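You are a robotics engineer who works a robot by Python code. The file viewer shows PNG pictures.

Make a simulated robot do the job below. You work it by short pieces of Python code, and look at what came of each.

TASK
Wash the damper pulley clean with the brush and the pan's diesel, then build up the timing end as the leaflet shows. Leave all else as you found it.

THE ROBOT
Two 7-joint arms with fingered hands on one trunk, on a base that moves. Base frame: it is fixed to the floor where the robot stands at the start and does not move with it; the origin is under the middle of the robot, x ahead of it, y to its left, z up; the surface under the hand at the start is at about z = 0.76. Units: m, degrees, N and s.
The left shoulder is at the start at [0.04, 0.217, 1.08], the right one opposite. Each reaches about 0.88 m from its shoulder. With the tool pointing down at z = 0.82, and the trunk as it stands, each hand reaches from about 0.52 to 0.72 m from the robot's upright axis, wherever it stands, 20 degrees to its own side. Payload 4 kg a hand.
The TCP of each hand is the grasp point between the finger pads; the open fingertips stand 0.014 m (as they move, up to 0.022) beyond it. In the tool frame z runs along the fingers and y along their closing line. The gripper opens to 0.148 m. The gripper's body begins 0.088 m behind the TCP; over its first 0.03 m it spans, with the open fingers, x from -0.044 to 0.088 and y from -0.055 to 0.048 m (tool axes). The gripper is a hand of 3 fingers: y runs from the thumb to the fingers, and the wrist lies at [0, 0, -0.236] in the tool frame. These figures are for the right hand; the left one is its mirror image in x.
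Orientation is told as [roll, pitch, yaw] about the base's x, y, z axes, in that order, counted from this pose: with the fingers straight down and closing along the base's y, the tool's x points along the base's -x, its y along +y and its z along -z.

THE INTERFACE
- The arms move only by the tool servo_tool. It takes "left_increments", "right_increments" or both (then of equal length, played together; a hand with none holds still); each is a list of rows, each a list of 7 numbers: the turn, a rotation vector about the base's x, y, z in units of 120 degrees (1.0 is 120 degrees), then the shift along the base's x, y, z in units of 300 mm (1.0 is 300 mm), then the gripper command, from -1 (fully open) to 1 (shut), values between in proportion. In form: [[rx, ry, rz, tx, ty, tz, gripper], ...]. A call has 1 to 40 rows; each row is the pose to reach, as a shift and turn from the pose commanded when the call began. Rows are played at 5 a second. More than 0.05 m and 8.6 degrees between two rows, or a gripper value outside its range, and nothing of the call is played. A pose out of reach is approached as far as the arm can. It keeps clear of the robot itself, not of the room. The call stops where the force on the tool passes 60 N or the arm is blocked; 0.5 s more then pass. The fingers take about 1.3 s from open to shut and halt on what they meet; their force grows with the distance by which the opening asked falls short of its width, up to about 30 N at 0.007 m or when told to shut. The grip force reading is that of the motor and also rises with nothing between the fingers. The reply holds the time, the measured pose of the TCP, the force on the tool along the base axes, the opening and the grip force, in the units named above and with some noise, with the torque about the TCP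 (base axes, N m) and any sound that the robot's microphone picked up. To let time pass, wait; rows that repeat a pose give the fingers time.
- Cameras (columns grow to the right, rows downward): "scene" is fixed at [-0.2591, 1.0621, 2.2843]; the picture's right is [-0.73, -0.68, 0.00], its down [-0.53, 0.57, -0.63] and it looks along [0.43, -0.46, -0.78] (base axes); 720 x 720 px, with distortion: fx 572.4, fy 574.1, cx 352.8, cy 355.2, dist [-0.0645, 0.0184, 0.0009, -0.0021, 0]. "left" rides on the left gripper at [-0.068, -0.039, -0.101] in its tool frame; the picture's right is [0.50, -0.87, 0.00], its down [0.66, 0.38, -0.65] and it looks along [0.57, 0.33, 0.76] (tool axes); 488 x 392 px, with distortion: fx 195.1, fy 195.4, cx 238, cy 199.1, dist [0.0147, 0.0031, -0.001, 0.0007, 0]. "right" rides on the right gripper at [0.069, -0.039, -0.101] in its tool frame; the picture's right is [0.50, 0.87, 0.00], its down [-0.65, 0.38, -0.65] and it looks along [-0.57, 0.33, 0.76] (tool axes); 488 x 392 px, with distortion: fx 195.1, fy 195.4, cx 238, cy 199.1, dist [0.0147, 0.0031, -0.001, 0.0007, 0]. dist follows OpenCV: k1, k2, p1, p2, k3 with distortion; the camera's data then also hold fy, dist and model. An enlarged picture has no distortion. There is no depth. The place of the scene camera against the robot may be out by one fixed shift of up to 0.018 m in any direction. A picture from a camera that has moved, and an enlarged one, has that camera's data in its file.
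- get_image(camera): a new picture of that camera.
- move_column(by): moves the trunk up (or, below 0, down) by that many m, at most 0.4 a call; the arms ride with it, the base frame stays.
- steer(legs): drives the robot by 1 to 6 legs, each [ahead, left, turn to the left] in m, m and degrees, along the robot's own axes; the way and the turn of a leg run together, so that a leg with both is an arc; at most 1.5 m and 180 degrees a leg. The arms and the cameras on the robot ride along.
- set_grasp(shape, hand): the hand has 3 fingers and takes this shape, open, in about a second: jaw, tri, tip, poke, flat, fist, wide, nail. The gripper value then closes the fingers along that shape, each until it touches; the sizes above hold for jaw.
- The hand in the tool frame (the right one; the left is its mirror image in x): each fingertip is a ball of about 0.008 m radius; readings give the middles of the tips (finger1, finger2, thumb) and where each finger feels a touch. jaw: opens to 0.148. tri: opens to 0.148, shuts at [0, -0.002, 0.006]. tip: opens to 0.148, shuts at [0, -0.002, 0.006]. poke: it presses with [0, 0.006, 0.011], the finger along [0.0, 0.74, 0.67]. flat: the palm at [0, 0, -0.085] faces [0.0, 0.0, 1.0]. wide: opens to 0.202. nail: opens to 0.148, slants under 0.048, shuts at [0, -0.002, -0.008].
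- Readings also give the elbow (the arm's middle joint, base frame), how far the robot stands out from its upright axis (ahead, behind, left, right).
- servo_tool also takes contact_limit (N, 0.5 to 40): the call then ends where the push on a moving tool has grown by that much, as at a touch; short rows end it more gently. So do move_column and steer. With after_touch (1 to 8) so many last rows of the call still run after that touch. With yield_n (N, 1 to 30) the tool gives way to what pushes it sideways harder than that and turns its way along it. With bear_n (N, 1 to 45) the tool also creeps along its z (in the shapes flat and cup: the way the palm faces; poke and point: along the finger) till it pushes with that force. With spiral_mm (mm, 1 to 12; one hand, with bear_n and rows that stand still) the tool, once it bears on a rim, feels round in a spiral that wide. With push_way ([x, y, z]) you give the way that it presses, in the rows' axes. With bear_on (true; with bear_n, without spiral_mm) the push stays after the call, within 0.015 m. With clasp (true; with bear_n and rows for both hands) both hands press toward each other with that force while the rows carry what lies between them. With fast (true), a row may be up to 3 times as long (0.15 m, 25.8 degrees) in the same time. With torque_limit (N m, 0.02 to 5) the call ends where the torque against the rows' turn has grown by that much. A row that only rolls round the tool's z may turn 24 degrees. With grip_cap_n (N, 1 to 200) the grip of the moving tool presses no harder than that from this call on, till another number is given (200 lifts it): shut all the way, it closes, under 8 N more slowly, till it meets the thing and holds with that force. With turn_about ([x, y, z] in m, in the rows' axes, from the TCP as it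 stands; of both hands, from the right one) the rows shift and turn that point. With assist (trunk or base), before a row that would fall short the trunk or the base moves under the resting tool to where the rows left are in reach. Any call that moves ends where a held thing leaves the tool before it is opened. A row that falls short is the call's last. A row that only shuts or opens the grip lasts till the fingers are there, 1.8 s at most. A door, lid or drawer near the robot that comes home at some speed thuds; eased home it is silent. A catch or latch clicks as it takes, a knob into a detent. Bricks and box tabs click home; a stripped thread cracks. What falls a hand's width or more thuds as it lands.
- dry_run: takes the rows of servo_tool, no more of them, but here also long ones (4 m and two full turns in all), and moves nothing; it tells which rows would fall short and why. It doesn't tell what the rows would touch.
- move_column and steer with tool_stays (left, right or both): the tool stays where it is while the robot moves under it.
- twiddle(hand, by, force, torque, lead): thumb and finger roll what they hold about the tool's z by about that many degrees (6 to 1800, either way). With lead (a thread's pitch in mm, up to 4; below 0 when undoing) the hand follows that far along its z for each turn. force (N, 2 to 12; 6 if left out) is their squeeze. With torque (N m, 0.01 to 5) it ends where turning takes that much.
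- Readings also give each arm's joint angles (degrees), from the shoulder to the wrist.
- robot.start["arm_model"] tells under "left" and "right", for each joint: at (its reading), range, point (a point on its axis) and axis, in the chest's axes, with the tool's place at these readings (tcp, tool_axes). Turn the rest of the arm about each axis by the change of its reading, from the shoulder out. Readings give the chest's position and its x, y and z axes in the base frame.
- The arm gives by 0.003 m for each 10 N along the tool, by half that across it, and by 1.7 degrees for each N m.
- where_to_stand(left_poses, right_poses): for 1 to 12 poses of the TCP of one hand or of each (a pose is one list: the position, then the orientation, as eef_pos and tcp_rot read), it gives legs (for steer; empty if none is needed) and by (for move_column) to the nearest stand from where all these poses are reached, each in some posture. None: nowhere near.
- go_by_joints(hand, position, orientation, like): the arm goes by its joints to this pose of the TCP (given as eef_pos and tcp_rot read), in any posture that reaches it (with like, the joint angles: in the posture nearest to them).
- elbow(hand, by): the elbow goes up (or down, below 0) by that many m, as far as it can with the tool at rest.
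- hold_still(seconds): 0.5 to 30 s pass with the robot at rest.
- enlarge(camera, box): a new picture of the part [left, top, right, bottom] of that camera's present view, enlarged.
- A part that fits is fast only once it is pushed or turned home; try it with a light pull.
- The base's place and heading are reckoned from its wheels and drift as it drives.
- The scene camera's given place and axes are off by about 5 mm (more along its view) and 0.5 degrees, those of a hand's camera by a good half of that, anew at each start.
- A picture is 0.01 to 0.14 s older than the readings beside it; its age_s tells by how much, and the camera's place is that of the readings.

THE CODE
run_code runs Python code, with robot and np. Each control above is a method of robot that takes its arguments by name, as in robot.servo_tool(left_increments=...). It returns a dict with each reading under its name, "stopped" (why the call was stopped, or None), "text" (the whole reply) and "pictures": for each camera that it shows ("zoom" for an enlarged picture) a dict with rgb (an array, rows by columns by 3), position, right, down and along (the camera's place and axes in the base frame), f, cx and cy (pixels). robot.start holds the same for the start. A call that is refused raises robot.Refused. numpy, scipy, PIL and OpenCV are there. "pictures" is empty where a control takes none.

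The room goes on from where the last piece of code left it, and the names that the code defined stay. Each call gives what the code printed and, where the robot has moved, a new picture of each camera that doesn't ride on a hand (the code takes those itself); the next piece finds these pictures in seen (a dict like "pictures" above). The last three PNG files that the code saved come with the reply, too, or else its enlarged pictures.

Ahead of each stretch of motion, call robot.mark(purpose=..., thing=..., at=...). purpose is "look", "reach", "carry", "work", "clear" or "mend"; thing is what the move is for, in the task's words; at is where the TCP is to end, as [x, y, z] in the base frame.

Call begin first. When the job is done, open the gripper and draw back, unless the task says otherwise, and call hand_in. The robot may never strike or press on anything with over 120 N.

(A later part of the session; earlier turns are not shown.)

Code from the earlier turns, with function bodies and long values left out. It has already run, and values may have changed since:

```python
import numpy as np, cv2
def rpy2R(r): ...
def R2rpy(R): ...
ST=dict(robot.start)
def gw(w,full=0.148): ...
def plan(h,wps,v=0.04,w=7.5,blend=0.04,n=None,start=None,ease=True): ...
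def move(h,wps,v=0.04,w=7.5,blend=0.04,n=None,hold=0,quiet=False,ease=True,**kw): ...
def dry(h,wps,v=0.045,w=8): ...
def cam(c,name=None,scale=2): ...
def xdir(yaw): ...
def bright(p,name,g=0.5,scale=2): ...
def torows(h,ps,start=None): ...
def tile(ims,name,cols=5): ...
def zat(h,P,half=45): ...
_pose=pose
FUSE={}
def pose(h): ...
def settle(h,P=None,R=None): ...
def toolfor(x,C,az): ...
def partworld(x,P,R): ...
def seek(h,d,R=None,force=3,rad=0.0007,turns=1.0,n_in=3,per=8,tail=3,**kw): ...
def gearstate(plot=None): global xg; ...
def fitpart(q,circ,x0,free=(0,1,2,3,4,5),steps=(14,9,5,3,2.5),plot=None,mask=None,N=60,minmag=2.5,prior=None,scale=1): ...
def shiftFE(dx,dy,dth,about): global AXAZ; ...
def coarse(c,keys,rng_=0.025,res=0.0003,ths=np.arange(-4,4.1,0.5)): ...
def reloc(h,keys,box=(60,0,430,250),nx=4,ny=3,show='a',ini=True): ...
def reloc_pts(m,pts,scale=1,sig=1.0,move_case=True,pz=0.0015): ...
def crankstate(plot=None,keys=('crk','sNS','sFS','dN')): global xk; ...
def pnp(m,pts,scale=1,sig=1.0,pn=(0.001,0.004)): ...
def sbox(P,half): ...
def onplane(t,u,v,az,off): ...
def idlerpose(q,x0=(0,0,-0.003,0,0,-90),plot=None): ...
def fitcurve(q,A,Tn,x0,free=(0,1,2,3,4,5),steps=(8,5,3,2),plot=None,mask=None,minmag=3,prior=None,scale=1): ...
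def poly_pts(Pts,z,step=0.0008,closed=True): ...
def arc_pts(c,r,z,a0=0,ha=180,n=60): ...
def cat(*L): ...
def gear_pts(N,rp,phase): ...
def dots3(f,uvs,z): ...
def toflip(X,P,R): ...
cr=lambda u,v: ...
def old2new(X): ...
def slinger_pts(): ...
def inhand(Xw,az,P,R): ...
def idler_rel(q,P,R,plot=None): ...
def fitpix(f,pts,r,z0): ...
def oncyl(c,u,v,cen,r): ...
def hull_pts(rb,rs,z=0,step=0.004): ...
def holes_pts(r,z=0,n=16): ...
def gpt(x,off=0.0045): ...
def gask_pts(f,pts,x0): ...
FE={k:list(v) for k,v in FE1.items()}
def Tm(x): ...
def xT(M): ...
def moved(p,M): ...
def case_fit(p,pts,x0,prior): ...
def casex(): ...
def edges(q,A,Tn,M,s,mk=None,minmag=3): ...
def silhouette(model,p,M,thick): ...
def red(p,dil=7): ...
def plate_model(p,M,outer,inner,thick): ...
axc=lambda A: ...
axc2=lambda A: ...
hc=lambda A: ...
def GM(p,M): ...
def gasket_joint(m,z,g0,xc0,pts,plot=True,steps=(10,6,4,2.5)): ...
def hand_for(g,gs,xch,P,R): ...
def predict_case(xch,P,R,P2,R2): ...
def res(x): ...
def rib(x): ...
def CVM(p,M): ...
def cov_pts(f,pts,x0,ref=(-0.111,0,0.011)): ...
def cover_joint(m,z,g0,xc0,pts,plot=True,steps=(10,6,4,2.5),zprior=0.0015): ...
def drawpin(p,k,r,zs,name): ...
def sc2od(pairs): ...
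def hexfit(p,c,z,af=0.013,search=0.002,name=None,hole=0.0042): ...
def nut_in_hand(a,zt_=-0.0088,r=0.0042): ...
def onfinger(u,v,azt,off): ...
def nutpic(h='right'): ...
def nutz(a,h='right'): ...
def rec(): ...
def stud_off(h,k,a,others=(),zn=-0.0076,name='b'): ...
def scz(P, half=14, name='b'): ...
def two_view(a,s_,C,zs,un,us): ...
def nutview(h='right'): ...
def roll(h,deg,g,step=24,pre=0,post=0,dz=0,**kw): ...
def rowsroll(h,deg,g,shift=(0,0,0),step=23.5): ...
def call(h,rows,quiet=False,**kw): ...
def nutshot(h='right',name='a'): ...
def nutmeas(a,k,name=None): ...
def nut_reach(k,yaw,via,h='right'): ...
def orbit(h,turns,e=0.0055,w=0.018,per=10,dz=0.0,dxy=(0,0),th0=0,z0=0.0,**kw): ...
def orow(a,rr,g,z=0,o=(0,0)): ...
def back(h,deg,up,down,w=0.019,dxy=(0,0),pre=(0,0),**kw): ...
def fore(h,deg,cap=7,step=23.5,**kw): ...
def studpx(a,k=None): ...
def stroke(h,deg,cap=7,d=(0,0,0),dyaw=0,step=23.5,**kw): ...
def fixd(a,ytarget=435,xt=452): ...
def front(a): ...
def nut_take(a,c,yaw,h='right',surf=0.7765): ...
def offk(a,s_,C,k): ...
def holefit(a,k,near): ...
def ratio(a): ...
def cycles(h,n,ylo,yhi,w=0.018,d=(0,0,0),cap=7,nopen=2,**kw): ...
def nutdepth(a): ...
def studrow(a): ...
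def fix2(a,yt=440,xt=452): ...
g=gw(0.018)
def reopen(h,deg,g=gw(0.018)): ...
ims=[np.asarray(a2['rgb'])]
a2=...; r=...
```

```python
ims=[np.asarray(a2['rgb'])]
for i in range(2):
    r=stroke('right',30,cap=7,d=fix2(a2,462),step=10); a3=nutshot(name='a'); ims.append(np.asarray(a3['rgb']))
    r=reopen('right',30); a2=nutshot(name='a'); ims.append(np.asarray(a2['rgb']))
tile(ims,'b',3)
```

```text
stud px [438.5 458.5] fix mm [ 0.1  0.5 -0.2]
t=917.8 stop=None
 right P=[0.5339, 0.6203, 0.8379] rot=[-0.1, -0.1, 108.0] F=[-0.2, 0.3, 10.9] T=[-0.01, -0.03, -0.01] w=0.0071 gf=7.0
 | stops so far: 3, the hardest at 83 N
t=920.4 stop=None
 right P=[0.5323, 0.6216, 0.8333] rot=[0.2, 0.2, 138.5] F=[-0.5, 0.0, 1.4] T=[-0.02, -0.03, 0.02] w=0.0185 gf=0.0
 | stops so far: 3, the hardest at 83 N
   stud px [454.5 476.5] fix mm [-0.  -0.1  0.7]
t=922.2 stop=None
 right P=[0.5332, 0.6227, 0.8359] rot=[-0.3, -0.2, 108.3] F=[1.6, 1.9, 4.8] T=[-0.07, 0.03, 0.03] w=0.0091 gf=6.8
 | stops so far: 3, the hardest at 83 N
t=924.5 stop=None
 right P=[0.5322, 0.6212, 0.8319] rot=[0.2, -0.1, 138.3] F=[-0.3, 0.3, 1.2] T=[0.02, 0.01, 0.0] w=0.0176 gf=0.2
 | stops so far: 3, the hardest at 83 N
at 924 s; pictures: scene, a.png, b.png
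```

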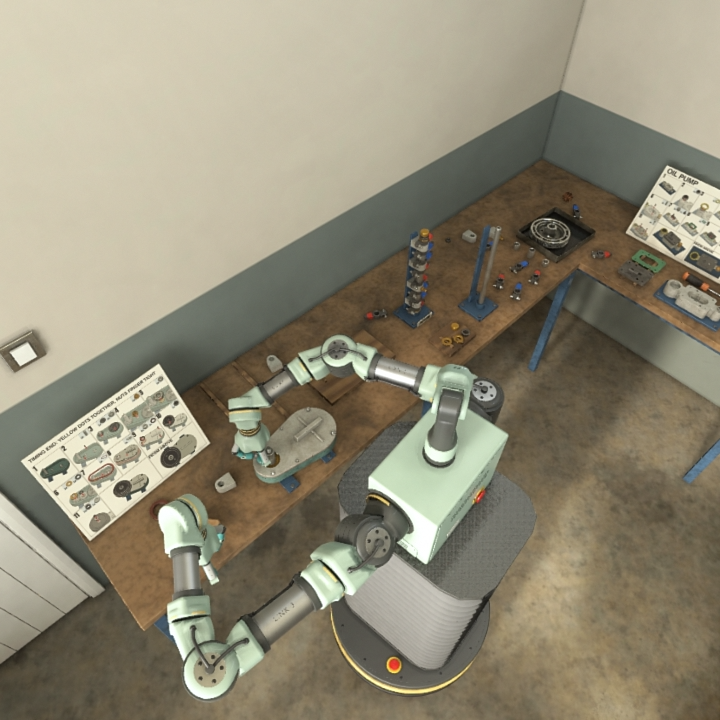

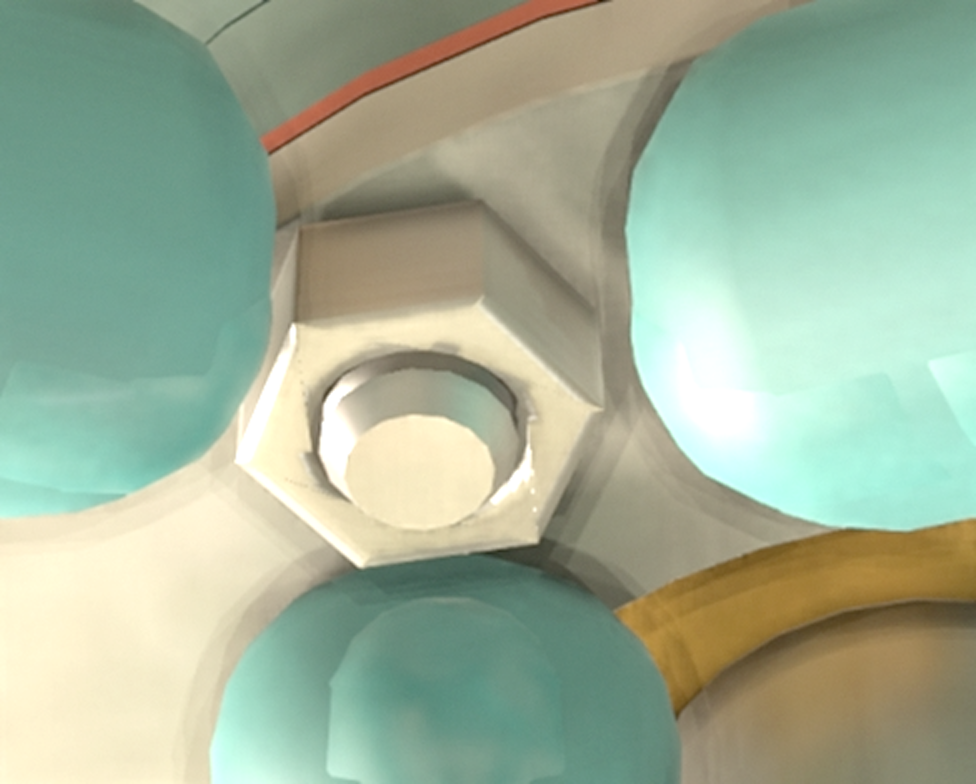

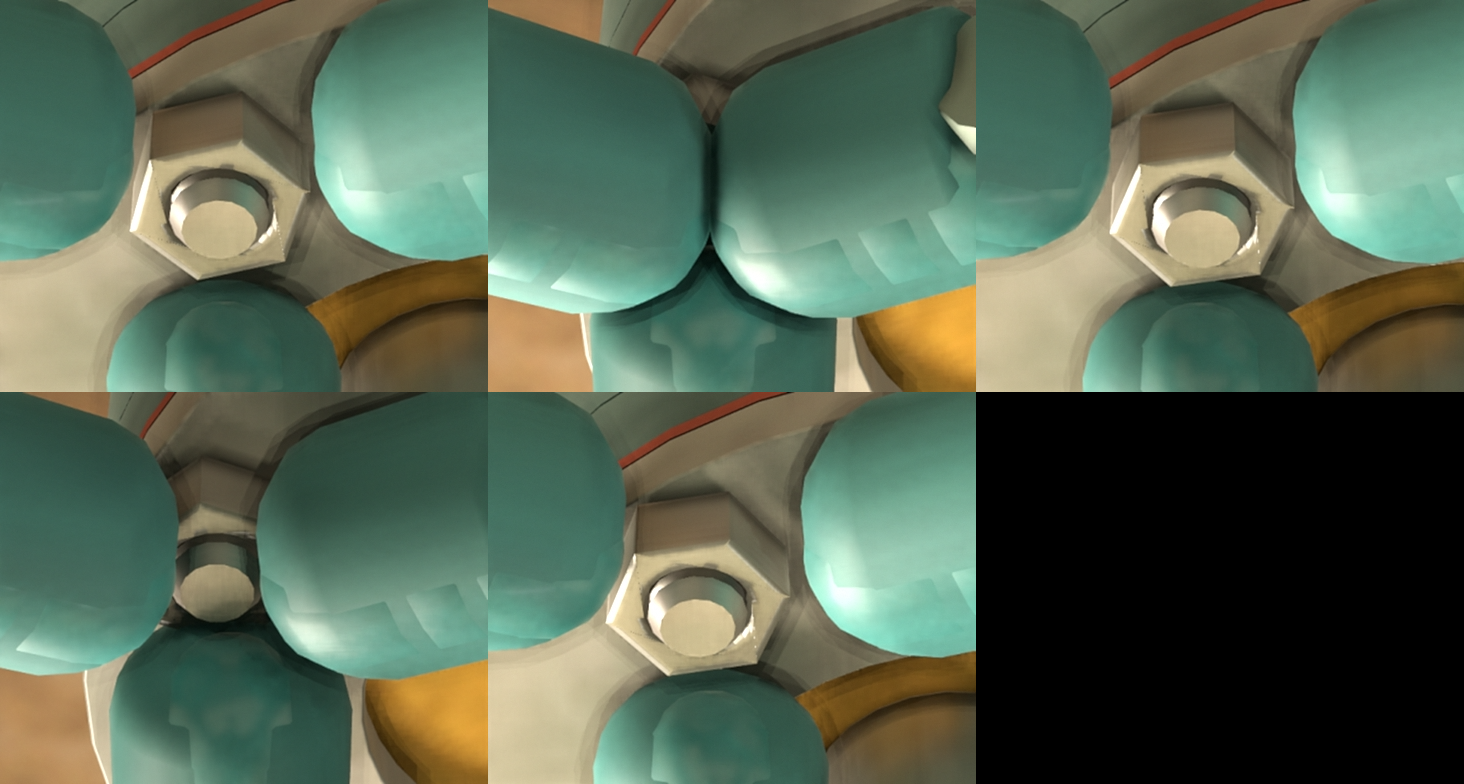

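```python
P,R=pose('right'); robot.mark(purpose='clear',thing='small nut',at=[0.538,0.622,0.91])
a,c,az=nut_reach('n1',218.1,[(P+[0.002,0.001,0.035],130),(P+[0.012,-0.002,0.083],130),([0.545,0.50,0.915],150),([0.54,0.25,0.87],195)])
q=cam('right'); bright(q,'r',0.9); print(ST['right_elbow'],ST['right_joint angles'])
```

```text
t=929.1 stop=None
 right P=[0.5354, 0.0848, 0.7947] rot=[-0.2, 0.0, -141.8] F=[-0.5, -0.3, -0.5] T=[0.04, -0.01, 0.05] w=0.0216 gf=0.1
 | stops so far: 3, the hardest at 83 N
[0.5374 0.0841 0.782 ] 8.0 [0.5361 0.0831 0.7954]
[0.2913, 0.0098, 1.1616] [95.4, 51.6, -123.8, 79.9, -100.7, 72.5, -124.7]
at 929 s; pictures: scene, hx.png, r.png
```

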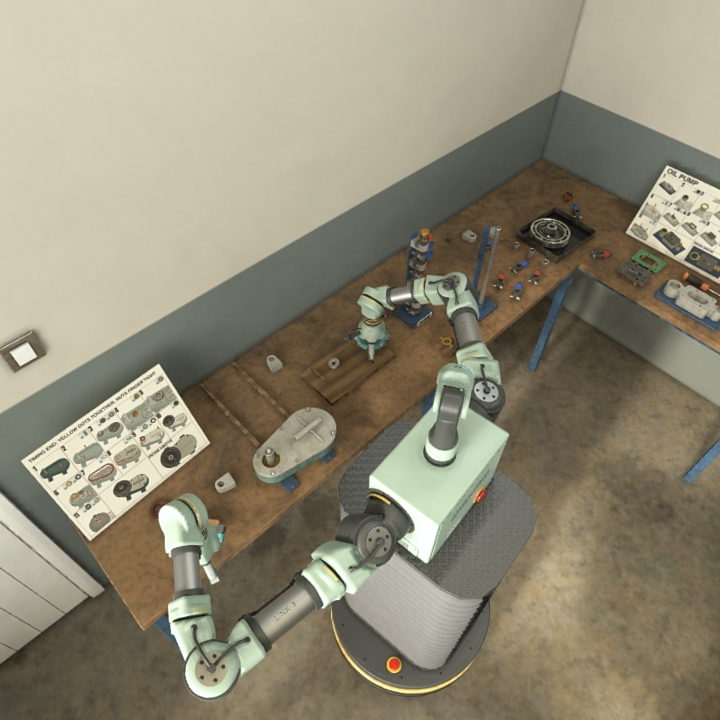

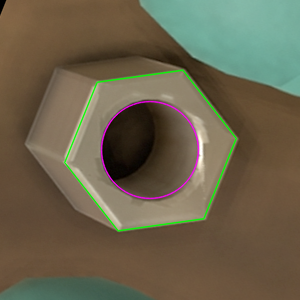

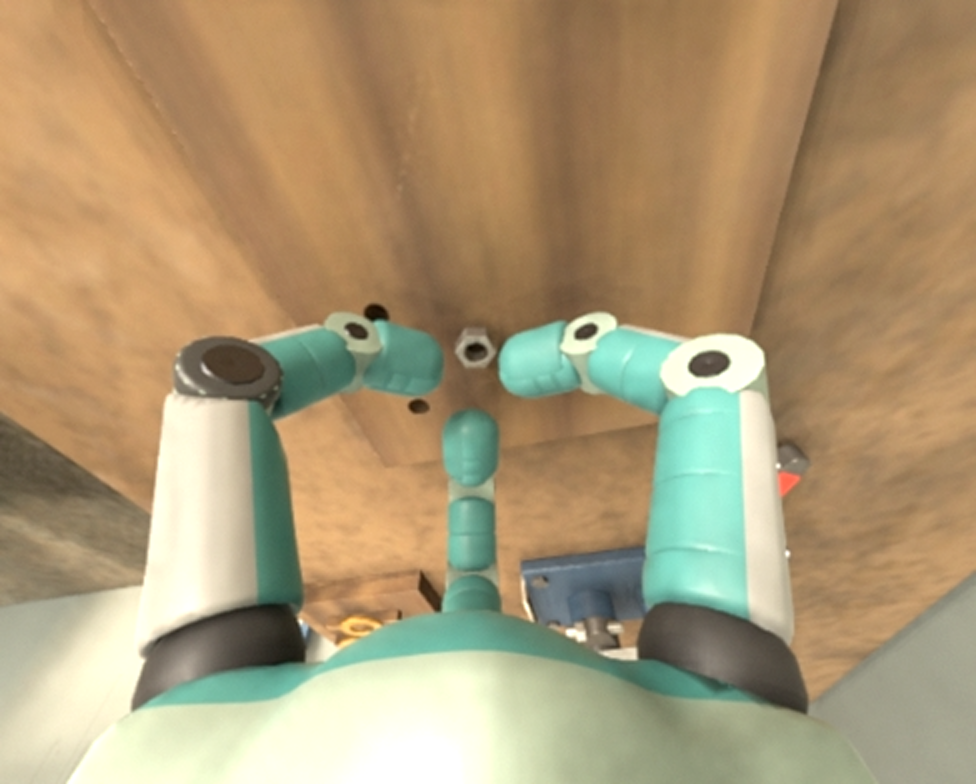

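```python
TARGET=np.array(FE['sNS'][:3])
r=nut_take(a,c,218)
S=np.array(FE['sNS'][:3]); P,R=pose('right'); yaw=247
wp=[(P+[-0.004,0.01,0.04],[0,0,220],1.0),([0.47,0.40,0.895],[0,0,235],1.0),([S[0]-0.006,S[1]-0.004,0.917],[0,0,yaw-2],1.0),([S[0]-0.001,S[1]+0.001,0.875],[0,0,yaw],1.0),([S[0]-0.001,S[1]+0.001,0.857],[0,0,yaw],1.0)]
ps=plan('right',wp,v=0.01,w=3,blend=0.02); K=np.array(FE['crk'][:2]); worst=9
for Pq,Rq,_ in ps:
    y=R2rpy(Rq)[2]
    for az_ in (y-90,y+30,y+150):
        for rr_,hh in [(0.013,0.001),(0.025,0.004),(0.036,0.008),(0.05,0.022),(0.06,0.04)]:
            Q=Pq+rr_*xdir(az_)+[0,0,hh]; dd=np.linalg.norm(Q[:2]-K)-0.01
            worst=min(worst,max(dd-0.006,Q[2]-0.901),max(dd-0.0127,Q[2]-0.882))
print('clear of crank',round(worst,4)); rr=dry('right',wp)
if 'every row' in rr['text'] and worst>0.003 and r['right_gripper_width']>0.009:
    r=move('right',wp,v=0.035,w=8.3,blend=0.02); print(r['right_joint angles'])
    a=zat('right',S+[0,0,0.008],30); s_,r_,C=stud_off('right','sNS',a,zn=-0.0076,name='a'); zs=scz(S+[0,0,0.008],name='c')
```

```text
t=931.6 stop=None
 right P=[0.5382, 0.0841, 0.7749] rot=[-0.1, 0.1, -141.9] F=[-0.2, -0.6, 4.6] T=[0.04, -0.02, -0.01] w=0.0215 gf=0.0
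 | right_mean force: [-0.74, -0.05, 2.86]
 | right_touch: [[0.0146, 0.0094, -0.0003], [-0.0165, 0.0084, -0.0012], [-0.0005, -0.0174, -0.0007]]
 | stops so far: 3, the hardest at 83 N
t=932.7 stop=None
 right P=[0.5383, 0.0845, 0.7746] rot=[-0.1, 0.0, -141.8] F=[0.6, -0.2, 2.4] T=[0.02, 0.04, -0.01] w=0.0120 gf=2.9
 | right_mean force: [-0.11, -0.29, 3.59]
 | right_touch: [[0.0068, 0.0039, -0.0063], [-0.0071, 0.0044, -0.0052], [-0.0005, -0.0104, -0.0042]]
 | stops so far: 3, the hardest at 83 N
t=933.5 stop=None
 right P=[0.5384, 0.0842, 0.7736] rot=[0.0, 0.1, -141.8] F=[0.3, -0.1, 11.2] T=[0.02, -0.01, -0.01] w=0.0134 gf=2.6
 | right_mean force: [0.03, -0.21, 7.41]
 | right_touch: [[0.0085, 0.0044, -0.0042], [-0.0085, 0.0051, -0.0045], [0.0005, -0.0121, -0.0029]]
 | stops so far: 3, the hardest at 83 N
t=934.7 stop=None
 right P=[0.5382, 0.0841, 0.785] rot=[-0.2, 0.0, -141.9] F=[0.4, 0.4, 0.1] T=[0.02, -0.02, -0.04] w=0.0124 gf=2.4
 | right_touch: [[0.0051, 0.0033, -0.0079], [-0.0058, 0.0034, -0.007], [-0.0002, -0.0069, -0.0068]]
 | stops so far: 3, the hardest at 83 N
   edges [(-1.0, 65), (-7.35, 73), (-7.8, 51), (-8.45, 37), (-10.4, 39), (-10.9, 26), (-13.75, 41)]
clear of crank 0.0093
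dry: every row is in reach
right fingertips at the last pose, as now bent (base frame): [[0.466, 0.641, 0.867], [0.457, 0.62, 0.866], [0.443, 0.639, 0.867]]
t=940.2 stop=None
 right P=[0.4561, 0.6333, 0.8591] rot=[0.2, -0.1, -113.4] F=[0.3, -0.2, -0.6] T=[0.0, 0.02, -0.01] w=0.0119 gf=2.3
 | right_touch: [[0.0065, 0.0031, -0.0064], [-0.0055, 0.0031, -0.0067], [-0.0001, -0.0068, -0.0067]]
 | stops so far: 3, the hardest at 83 N
[97.4, -9.9, -110.7, 81.9, -103.0, 82.3, -93.0]
nut in hand [-0.02 -1.15 -7.6 ] 0.79 stud [0.4563 0.6335 0.8436] r 0.00277 0.53 offset mm [  2.48  -0.64 -22.28]
at 940 s; pictures: scene, b.png, a.png, c.png
```

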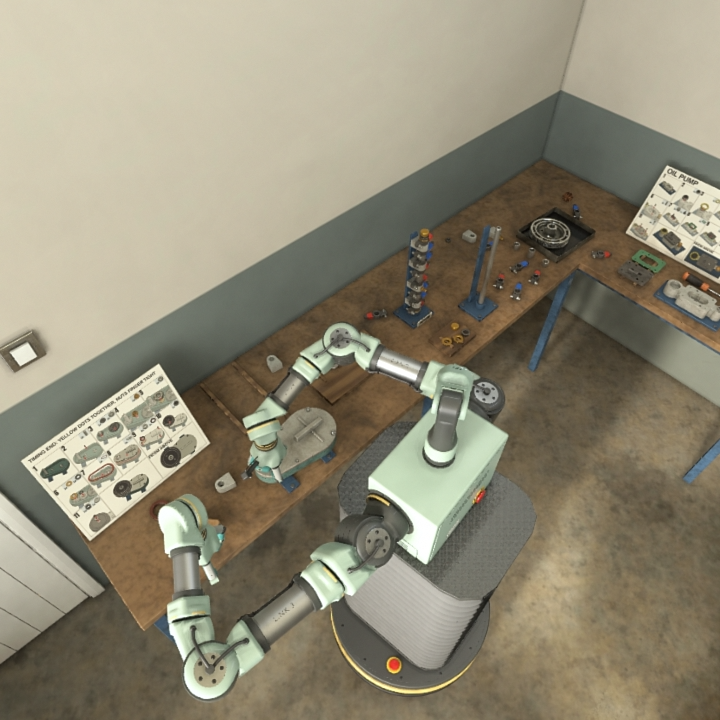

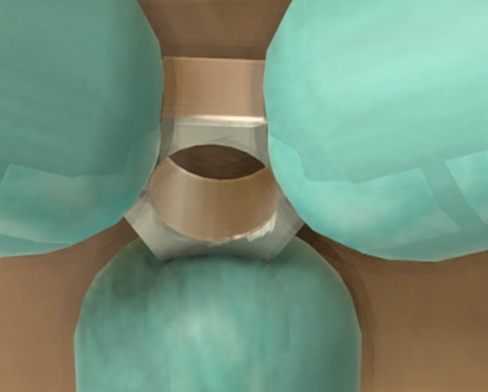

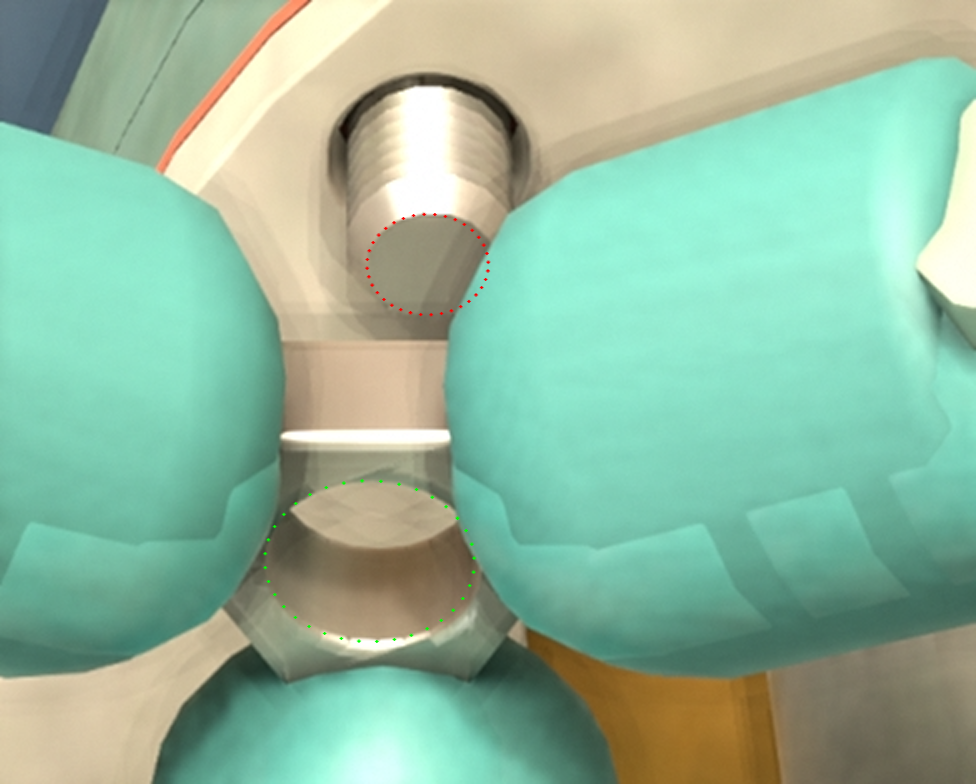

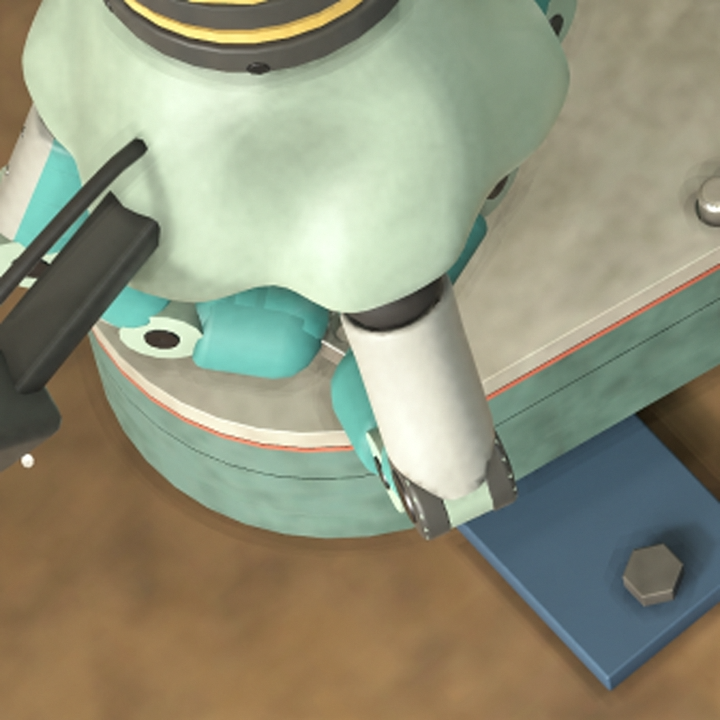

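```python
d=offk(a,s_+xdir(277)*0.00015,C,0.014); print(d); dh=holefit(a,'sNS',s_)
P,R=a['tcp']; settle('right',P,R)
r=move('right',[(P+[d[0],d[1],d[2]+0.007+0.003],rpy2R([0,0,251]),1.0)],v=0.008)
a2=nutshot(name='a'); print(a2['tcp'][0]-P); holefit(a2,'sNS',s_)
```

```text
[ 0.00264057 -0.00193921 -0.02396276]
hole - nut [  2.53  -2.6  -32.79] 0.6 0.77
t=941.4 stop=None
 right P=[0.4588, 0.6315, 0.8438] rot=[0.0, -0.3, -109.0] F=[-0.6, 0.6, 0.0] T=[-0.02, 0.01, 0.04] w=0.0119 gf=2.2
 | right_touch: [[0.0059, 0.0024, -0.0068], [-0.0062, 0.0032, -0.0073], [-0.0007, -0.007, -0.0076]]
 | stops so far: 3, the hardest at 83 N
[ 0.0034877  -0.00206187 -0.01494307]
hole - nut [ -0.2    0.36 -17.84] 0.65 0.72
at 941 s; pictures: scene, a.png, b.png
```

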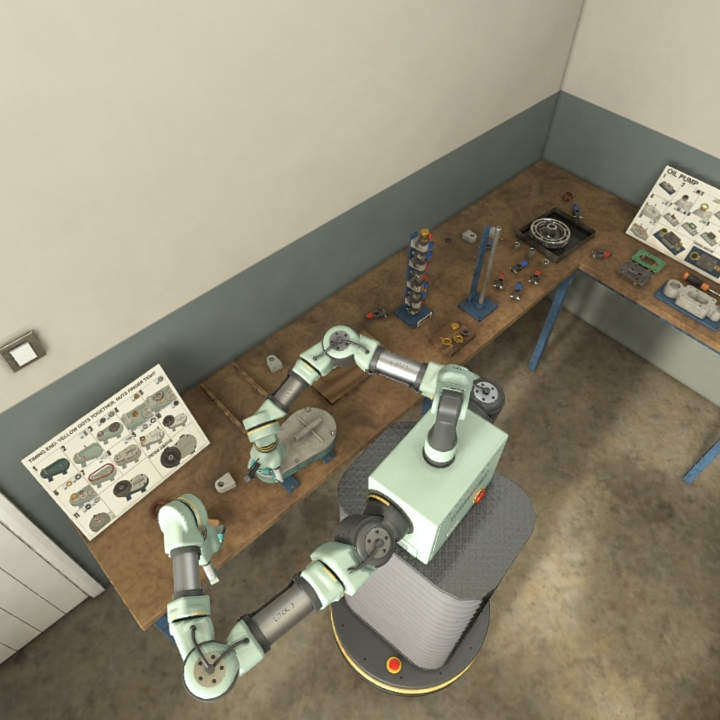

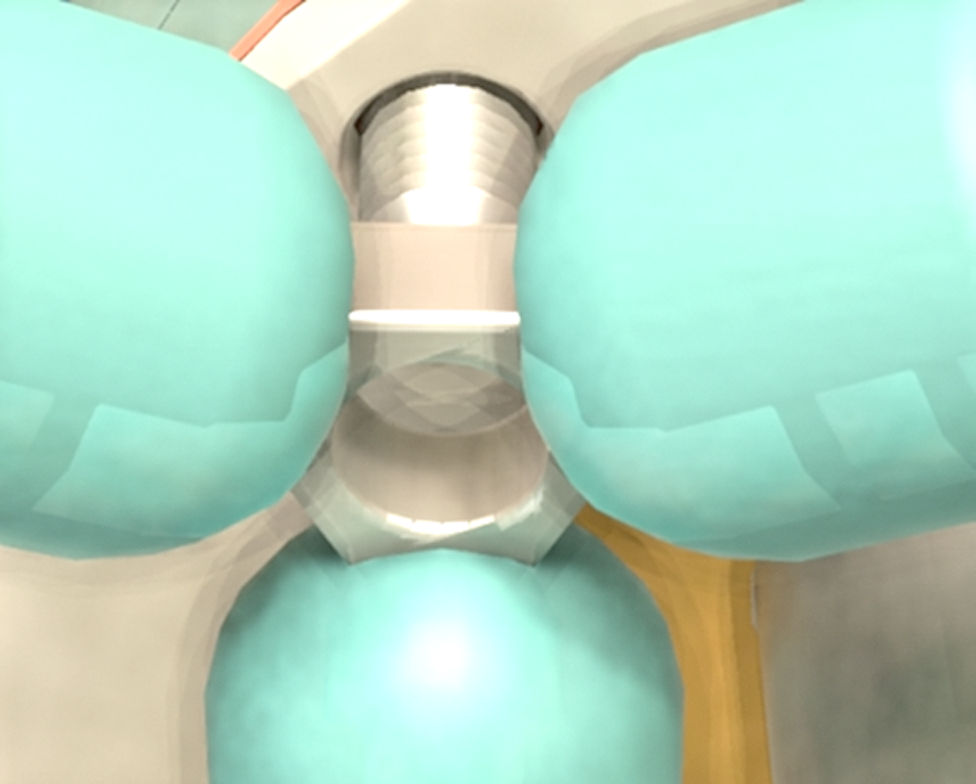

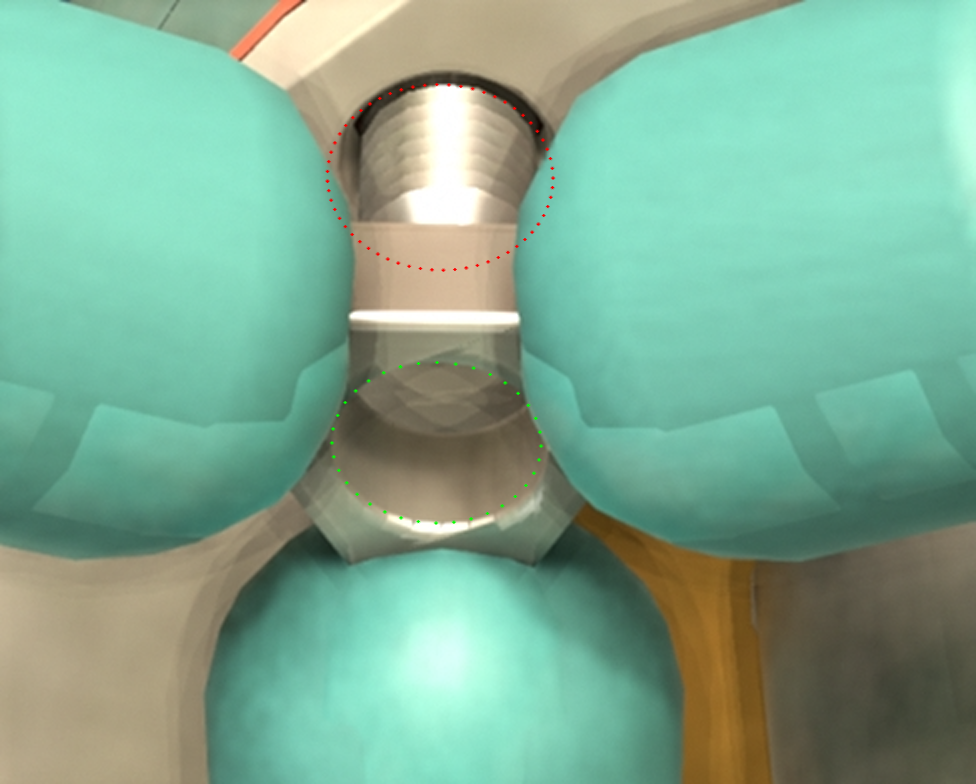

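```python
r=call('right',[[0,0,0,0.0003/0.3,0.0007/0.3,0,1.0]]*7,bear_n=3)
a2=nutshot(name='a'); ims=[np.asarray(a2['rgb'])]; print(a2['tcp'][0],studrow(a2))
if 0.5*(a2['tcp'][0][2]+r['right_eef_pos'][2])<0.8402:
    robot.mark(purpose='work',thing='small nut',at=[0.458,0.632,0.836])
    r=call('right',rowsroll('right',-44,1.0,step=11),bear_n=3,grip_cap_n=4)
    a2=nutshot(name='a'); ims.append(np.asarray(a2['rgb'])); tile(ims,'b',2)
```

```text
t=943.1 stop=None
 right P=[0.4584, 0.6319, 0.838] rot=[0.0, -0.3, -109.0] F=[-1.2, -0.5, 3.5] T=[-0.01, -0.01, 0.02] w=0.0118 gf=2.2
 | right_mean force: [-0.14, 0.2, 0.95]
 | right_touch: [[0.0066, 0.002, -0.0067], [-0.0059, 0.0027, -0.0067], [-0.0001, -0.0064, -0.0073]]
 | stops so far: 3, the hardest at 83 N
[0.45838564 0.63285522 0.83788249] [432.5 402.5]
t=944.5 stop=None
 right P=[0.4584, 0.6317, 0.8382] rot=[0.1, -0.3, -152.8] F=[-1.3, -1.9, 3.6] T=[0.01, -0.05, 0.02] w=0.0113 gf=4.0
 | right_touch: [[0.0047, 0.0027, -0.0055], [-0.0058, 0.0012, -0.006], [0.0001, -0.007, -0.0059]]
 | stops so far: 3, the hardest at 83 N
at 945 s; pictures: scene, a.png, b.png
```

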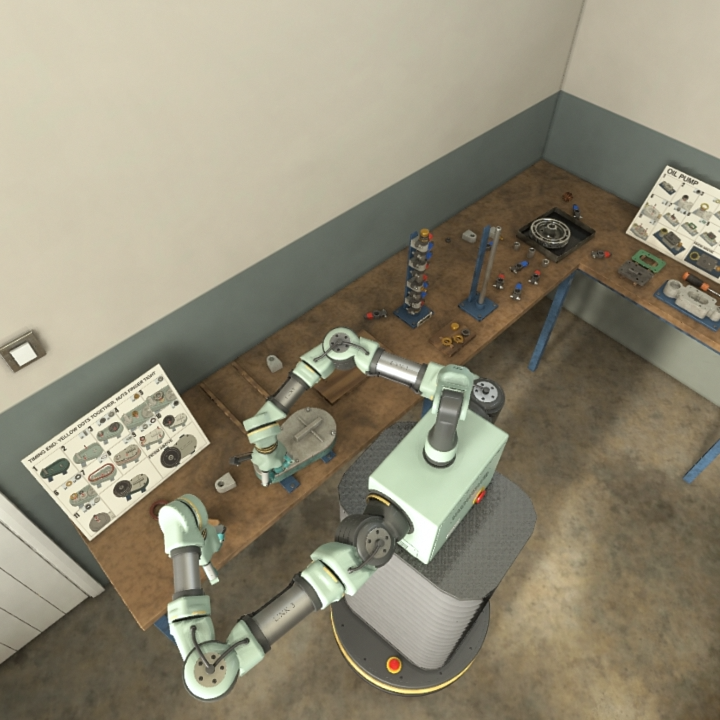

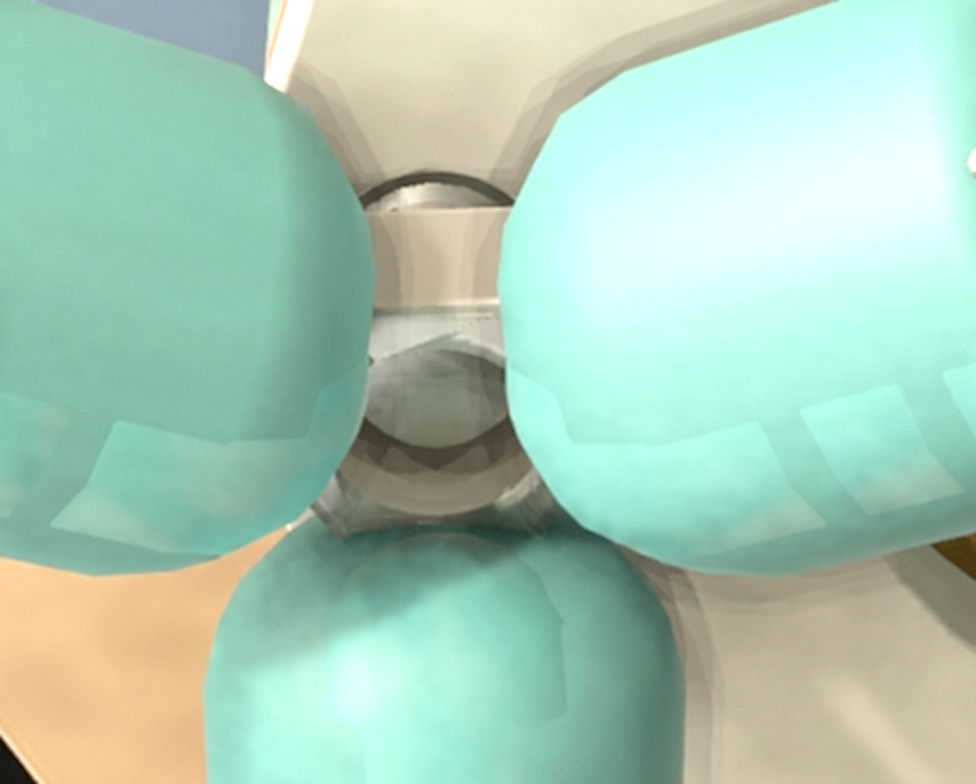

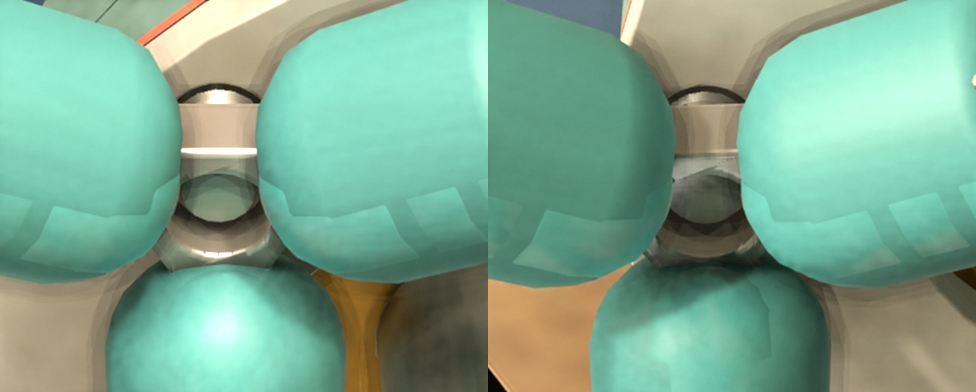

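```python
def cycles(h,n,ylo,yhi,w=0.018,d=(0,0,0),cap=7,nopen=3,push=0.0,**kw):
    P,R=_pose(h); FUSE.pop(h,None); g=gw(w); y0=R2rpy(R)[2]; y0+=360*round((ylo-y0)/360); ps=[]; Pc=P+np.array(d); m=int(np.ceil((yhi-ylo)/23.5)); Pp=Pc-[0,0,push]
    for i in range(n):
        ya=y0 if i==0 else ylo; Pa=P if i==0 else Pp
        for k in range(1,nopen+1): ps.append((Pa+(Pc-Pa)*(k-1)/(nopen-1),rpy2R([0,0,ya+1.0*k]),g))
        ya+=nopen
        for k in range(1,m+1): ps.append((Pc,rpy2R([0,0,ya+(yhi-ya)*k/m]),g))
        ps.append((Pc,rpy2R([0,0,yhi]),1.0))
        if push: ps.append((Pp,rpy2R([0,0,yhi]),1.0))
        for k in range(1,m+1): ps.append((Pp,rpy2R([0,0,yhi+(ylo-yhi)*k/m]),1.0))
    return call(h,torows(h,ps),grip_cap_n=cap,**kw)
ims=[]
r=cycles('right',2,206,258,push=0.001,d=(-0.0003,-0.0003,0)); a2=nutshot(name='a'); ims.append(np.asarray(a2['rgb']))
r=cycles('right',4,205.7,258.5,d=fix2(a2,410,445)); a2=nutshot(name='a'); ims.append(np.asarray(a2['rgb']))
tile(ims,'b',2); fix2(a2,415)
```

```text
t=951.3 stop=None
 right P=[0.4585, 0.6311, 0.8368] rot=[0.1, 0.0, -153.8] F=[-0.2, 0.3, 1.3] T=[0.01, -0.01, 0.05] w=0.0108 gf=7.2
 | right_touch: [[0.0046, 0.0046, -0.0069], [-0.0058, 0.0024, -0.0071], [0.0, -0.0081, -0.0073]]
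 | stops so far: 3, the hardest at 83 N
   stud px [438.5 414.5] fix mm [-0.2  0.1  0.2]
t=963.1 stop=None
 right P=[0.4591, 0.6327, 0.8373] rot=[-0.1, 0.3, -154.6] F=[-1.0, -0.4, 0.6] T=[0.03, -0.03, -0.02] w=0.0105 gf=4.9
 | right_touch: [[0.0052, 0.0041, -0.007], [-0.0075, 0.0021, -0.0066], [0.001, -0.0072, -0.0068]]
 | stops so far: 3, the hardest at 83 N
   stud px [448.5 426.5] fix mm [-0.1  0.1  0.6]
at 963 s; pictures: scene, a.png, b.png
```

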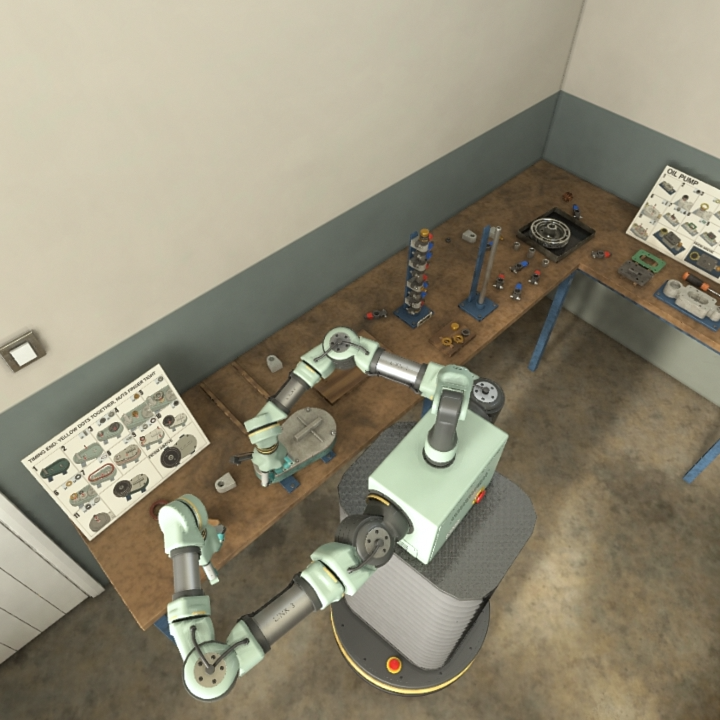

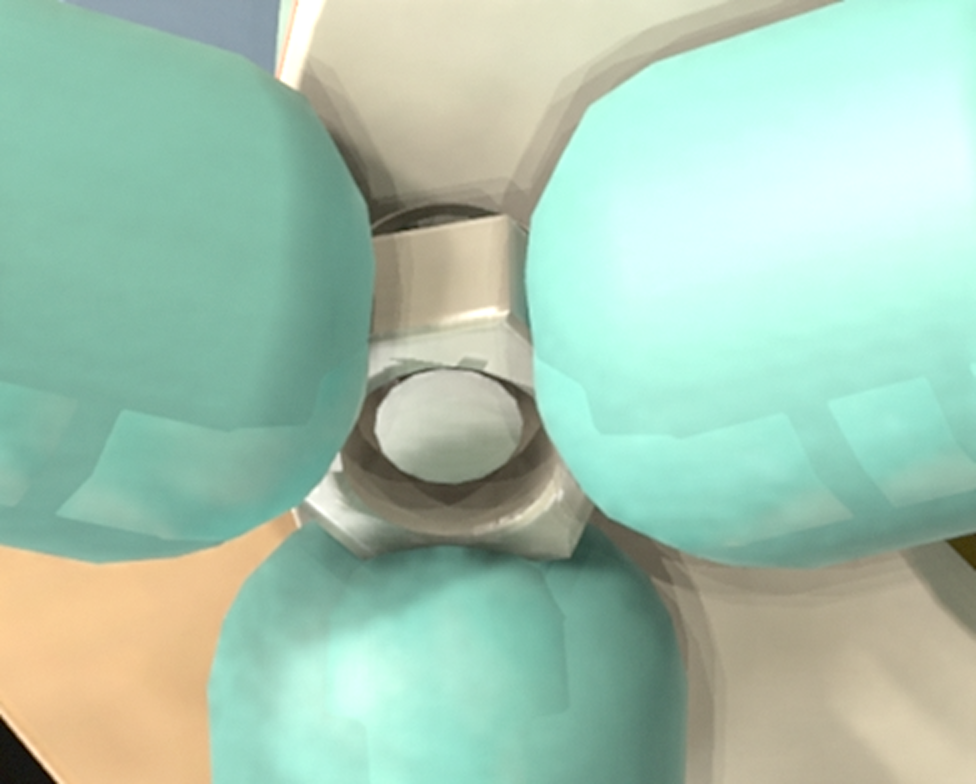

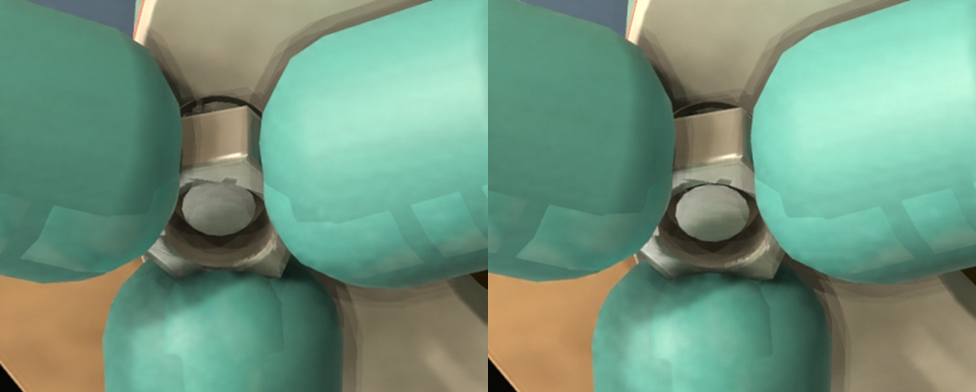

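```python
ims=[]
for yt in (418,424,432):
    r=cycles('right',4,205.5,258.5,d=0.7*fix2(a2,yt,448)); a2=nutshot(name='a'); ims.append(np.asarray(a2['rgb']))
    if r['stopped'] or abs(r['right_ft_force'][2])>6: break
tile(ims,'b',3); fix2(a2,440)
```

```text
stud px [448.5 426.5] fix mm [ 0.  -0.   0.4]
t=974.3 stop=None
 right P=[0.4587, 0.6316, 0.8375] rot=[0.0, -0.1, -154.4] F=[0.6, 0.4, 1.2] T=[-0.02, 0.02, 0.01] w=0.0104 gf=5.1
 | right_touch: [[0.0051, 0.0037, -0.0053], [-0.0054, 0.0016, -0.0055], [0.0004, -0.0074, -0.0053]]
 | stops so far: 3, the hardest at 83 N
   stud px [440.5 404.5] fix mm [-0.2  0.2 -1. ]
t=985.7 stop=None
 right P=[0.4581, 0.6326, 0.8366] rot=[-0.1, 0.0, -154.6] F=[-0.2, 0.6, 0.4] T=[-0.01, 0.01, 0.02] w=0.0102 gf=7.0
 | right_touch: [[0.0057, 0.005, -0.0048], [-0.0066, 0.0018, -0.0043], [0.0023, -0.0068, -0.0037]]
 | stops so far: 3, the hardest at 83 N
   stud px [450.5 420.5] fix mm [ 0.1 -0.1 -0.6]
t=996.9 stop=None
 right P=[0.4588, 0.6323, 0.8357] rot=[0.1, -0.1, -154.5] F=[0.5, -0.1, 1.0] T=[0.02, 0.01, 0.0] w=0.0102 gf=7.2
 | right_touch: [[0.0043, 0.0051, -0.0045], [-0.0075, 0.0017, -0.0051], [0.0011, -0.0072, -0.0053]]
 | stops so far: 3, the hardest at 83 N
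   stud px [442.5 442.5] fix mm [-0.3  0.2  0.1]
at 997 s; pictures: scene, a.png, b.png
```

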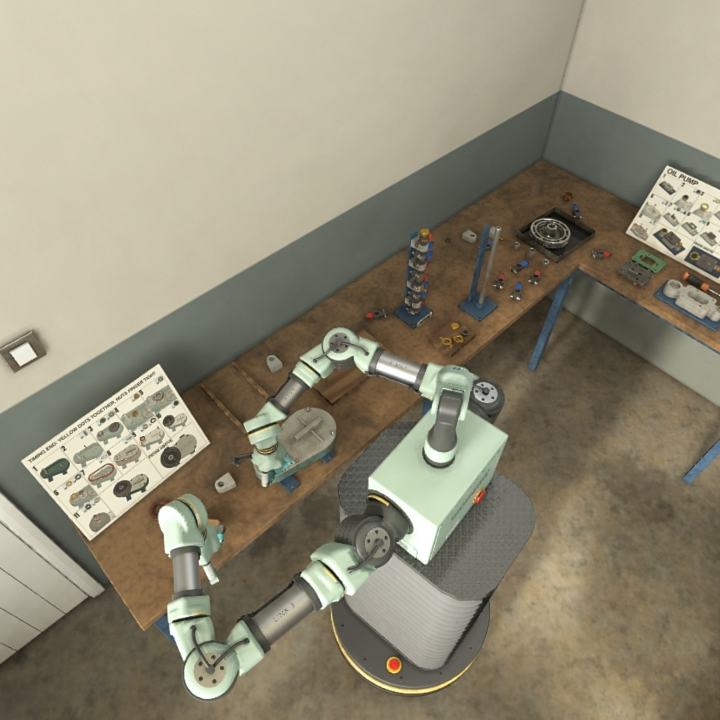

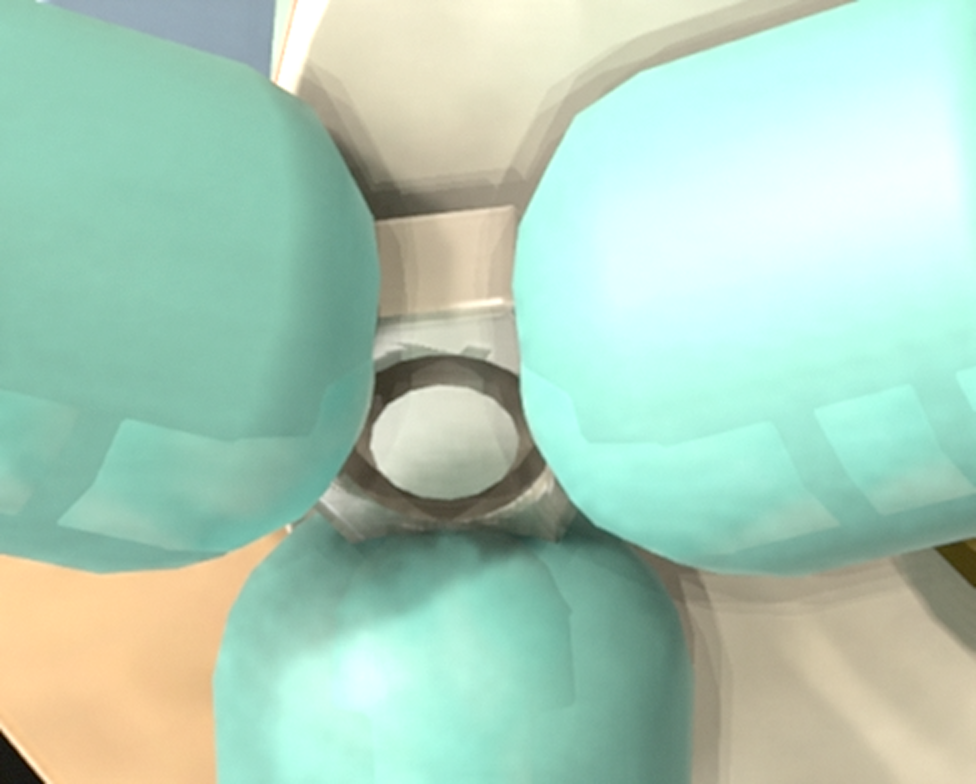

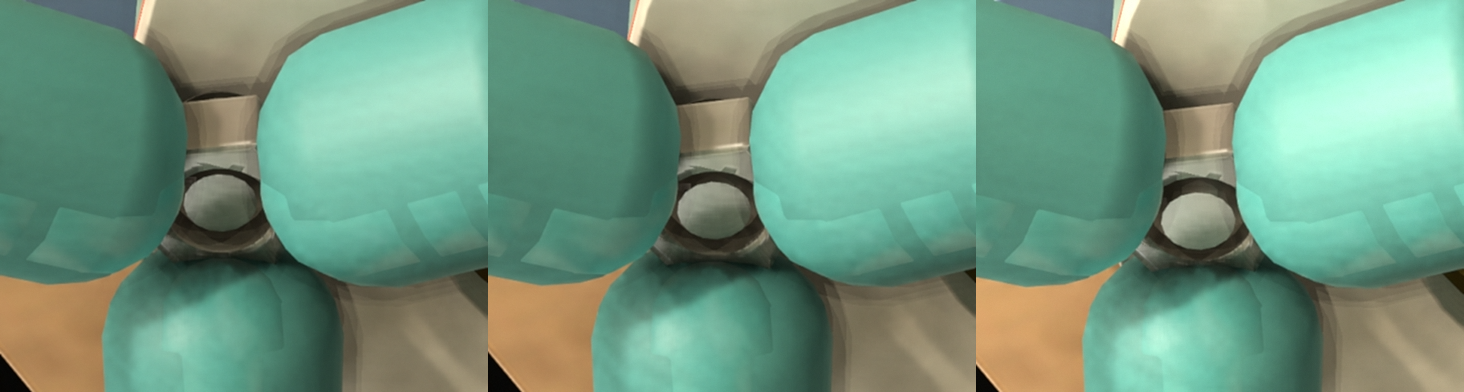

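```python
ims=[]
for n_,yt in ((4,444),(4,452),(3,460),(1,460),(1,460),(1,460)):
    r=cycles('right',n_,205.5,258.5,d=0.7*fix2(a2,yt,448)); a2=nutshot(name='a'); ims.append(np.asarray(a2['rgb']))
    if r['stopped'] or abs(r['right_ft_force'][2])>6 or r['right_gripper_width']<0.0075: break
tile(ims,'b',3)
```

```text
stud px [442.5 442.5] fix mm [-0.2  0.1 -0.1]
t=1008.1 stop=None
 right P=[0.4581, 0.6325, 0.8371] rot=[0.0, -0.2, -154.4] F=[-1.3, -0.4, 2.3] T=[0.03, 0.01, -0.03] w=0.0084 gf=7.0
 | right_touch: [[0.0039, 0.0055, -0.0026], [-0.0064, 0.0026, -0.0026], [0.001, -0.0066, -0.0026]]
 | stops so far: 3, the hardest at 83 N
   stud px [442.5 410.5] fix mm [-0.2  0.1 -2.1]
t=1019.6 stop=None
 right P=[0.4583, 0.6318, 0.8351] rot=[-0.1, 0.3, -154.6] F=[-0.7, -1.6, 0.8] T=[0.03, 0.0, 0.01] w=0.0089 gf=4.8
 | right_touch: [[0.0051, 0.0049, -0.0042], [-0.0073, 0.0016, -0.0037], [0.0008, -0.0075, -0.0034]]
 | stops so far: 3, the hardest at 83 N
   stud px [448.5 456.5] fix mm [ 0.  -0.  -0.2]
t=1028.1 stop=None
 right P=[0.4578, 0.6307, 0.8323] rot=[0.1, 0.0, -154.4] F=[-1.5, -0.3, 0.4] T=[0.11, -0.23, -0.01] w=0.0058 gf=5.4
 | stops so far: 3, the hardest at 83 N
at 1028 s; pictures: scene, a.png, b.png
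```

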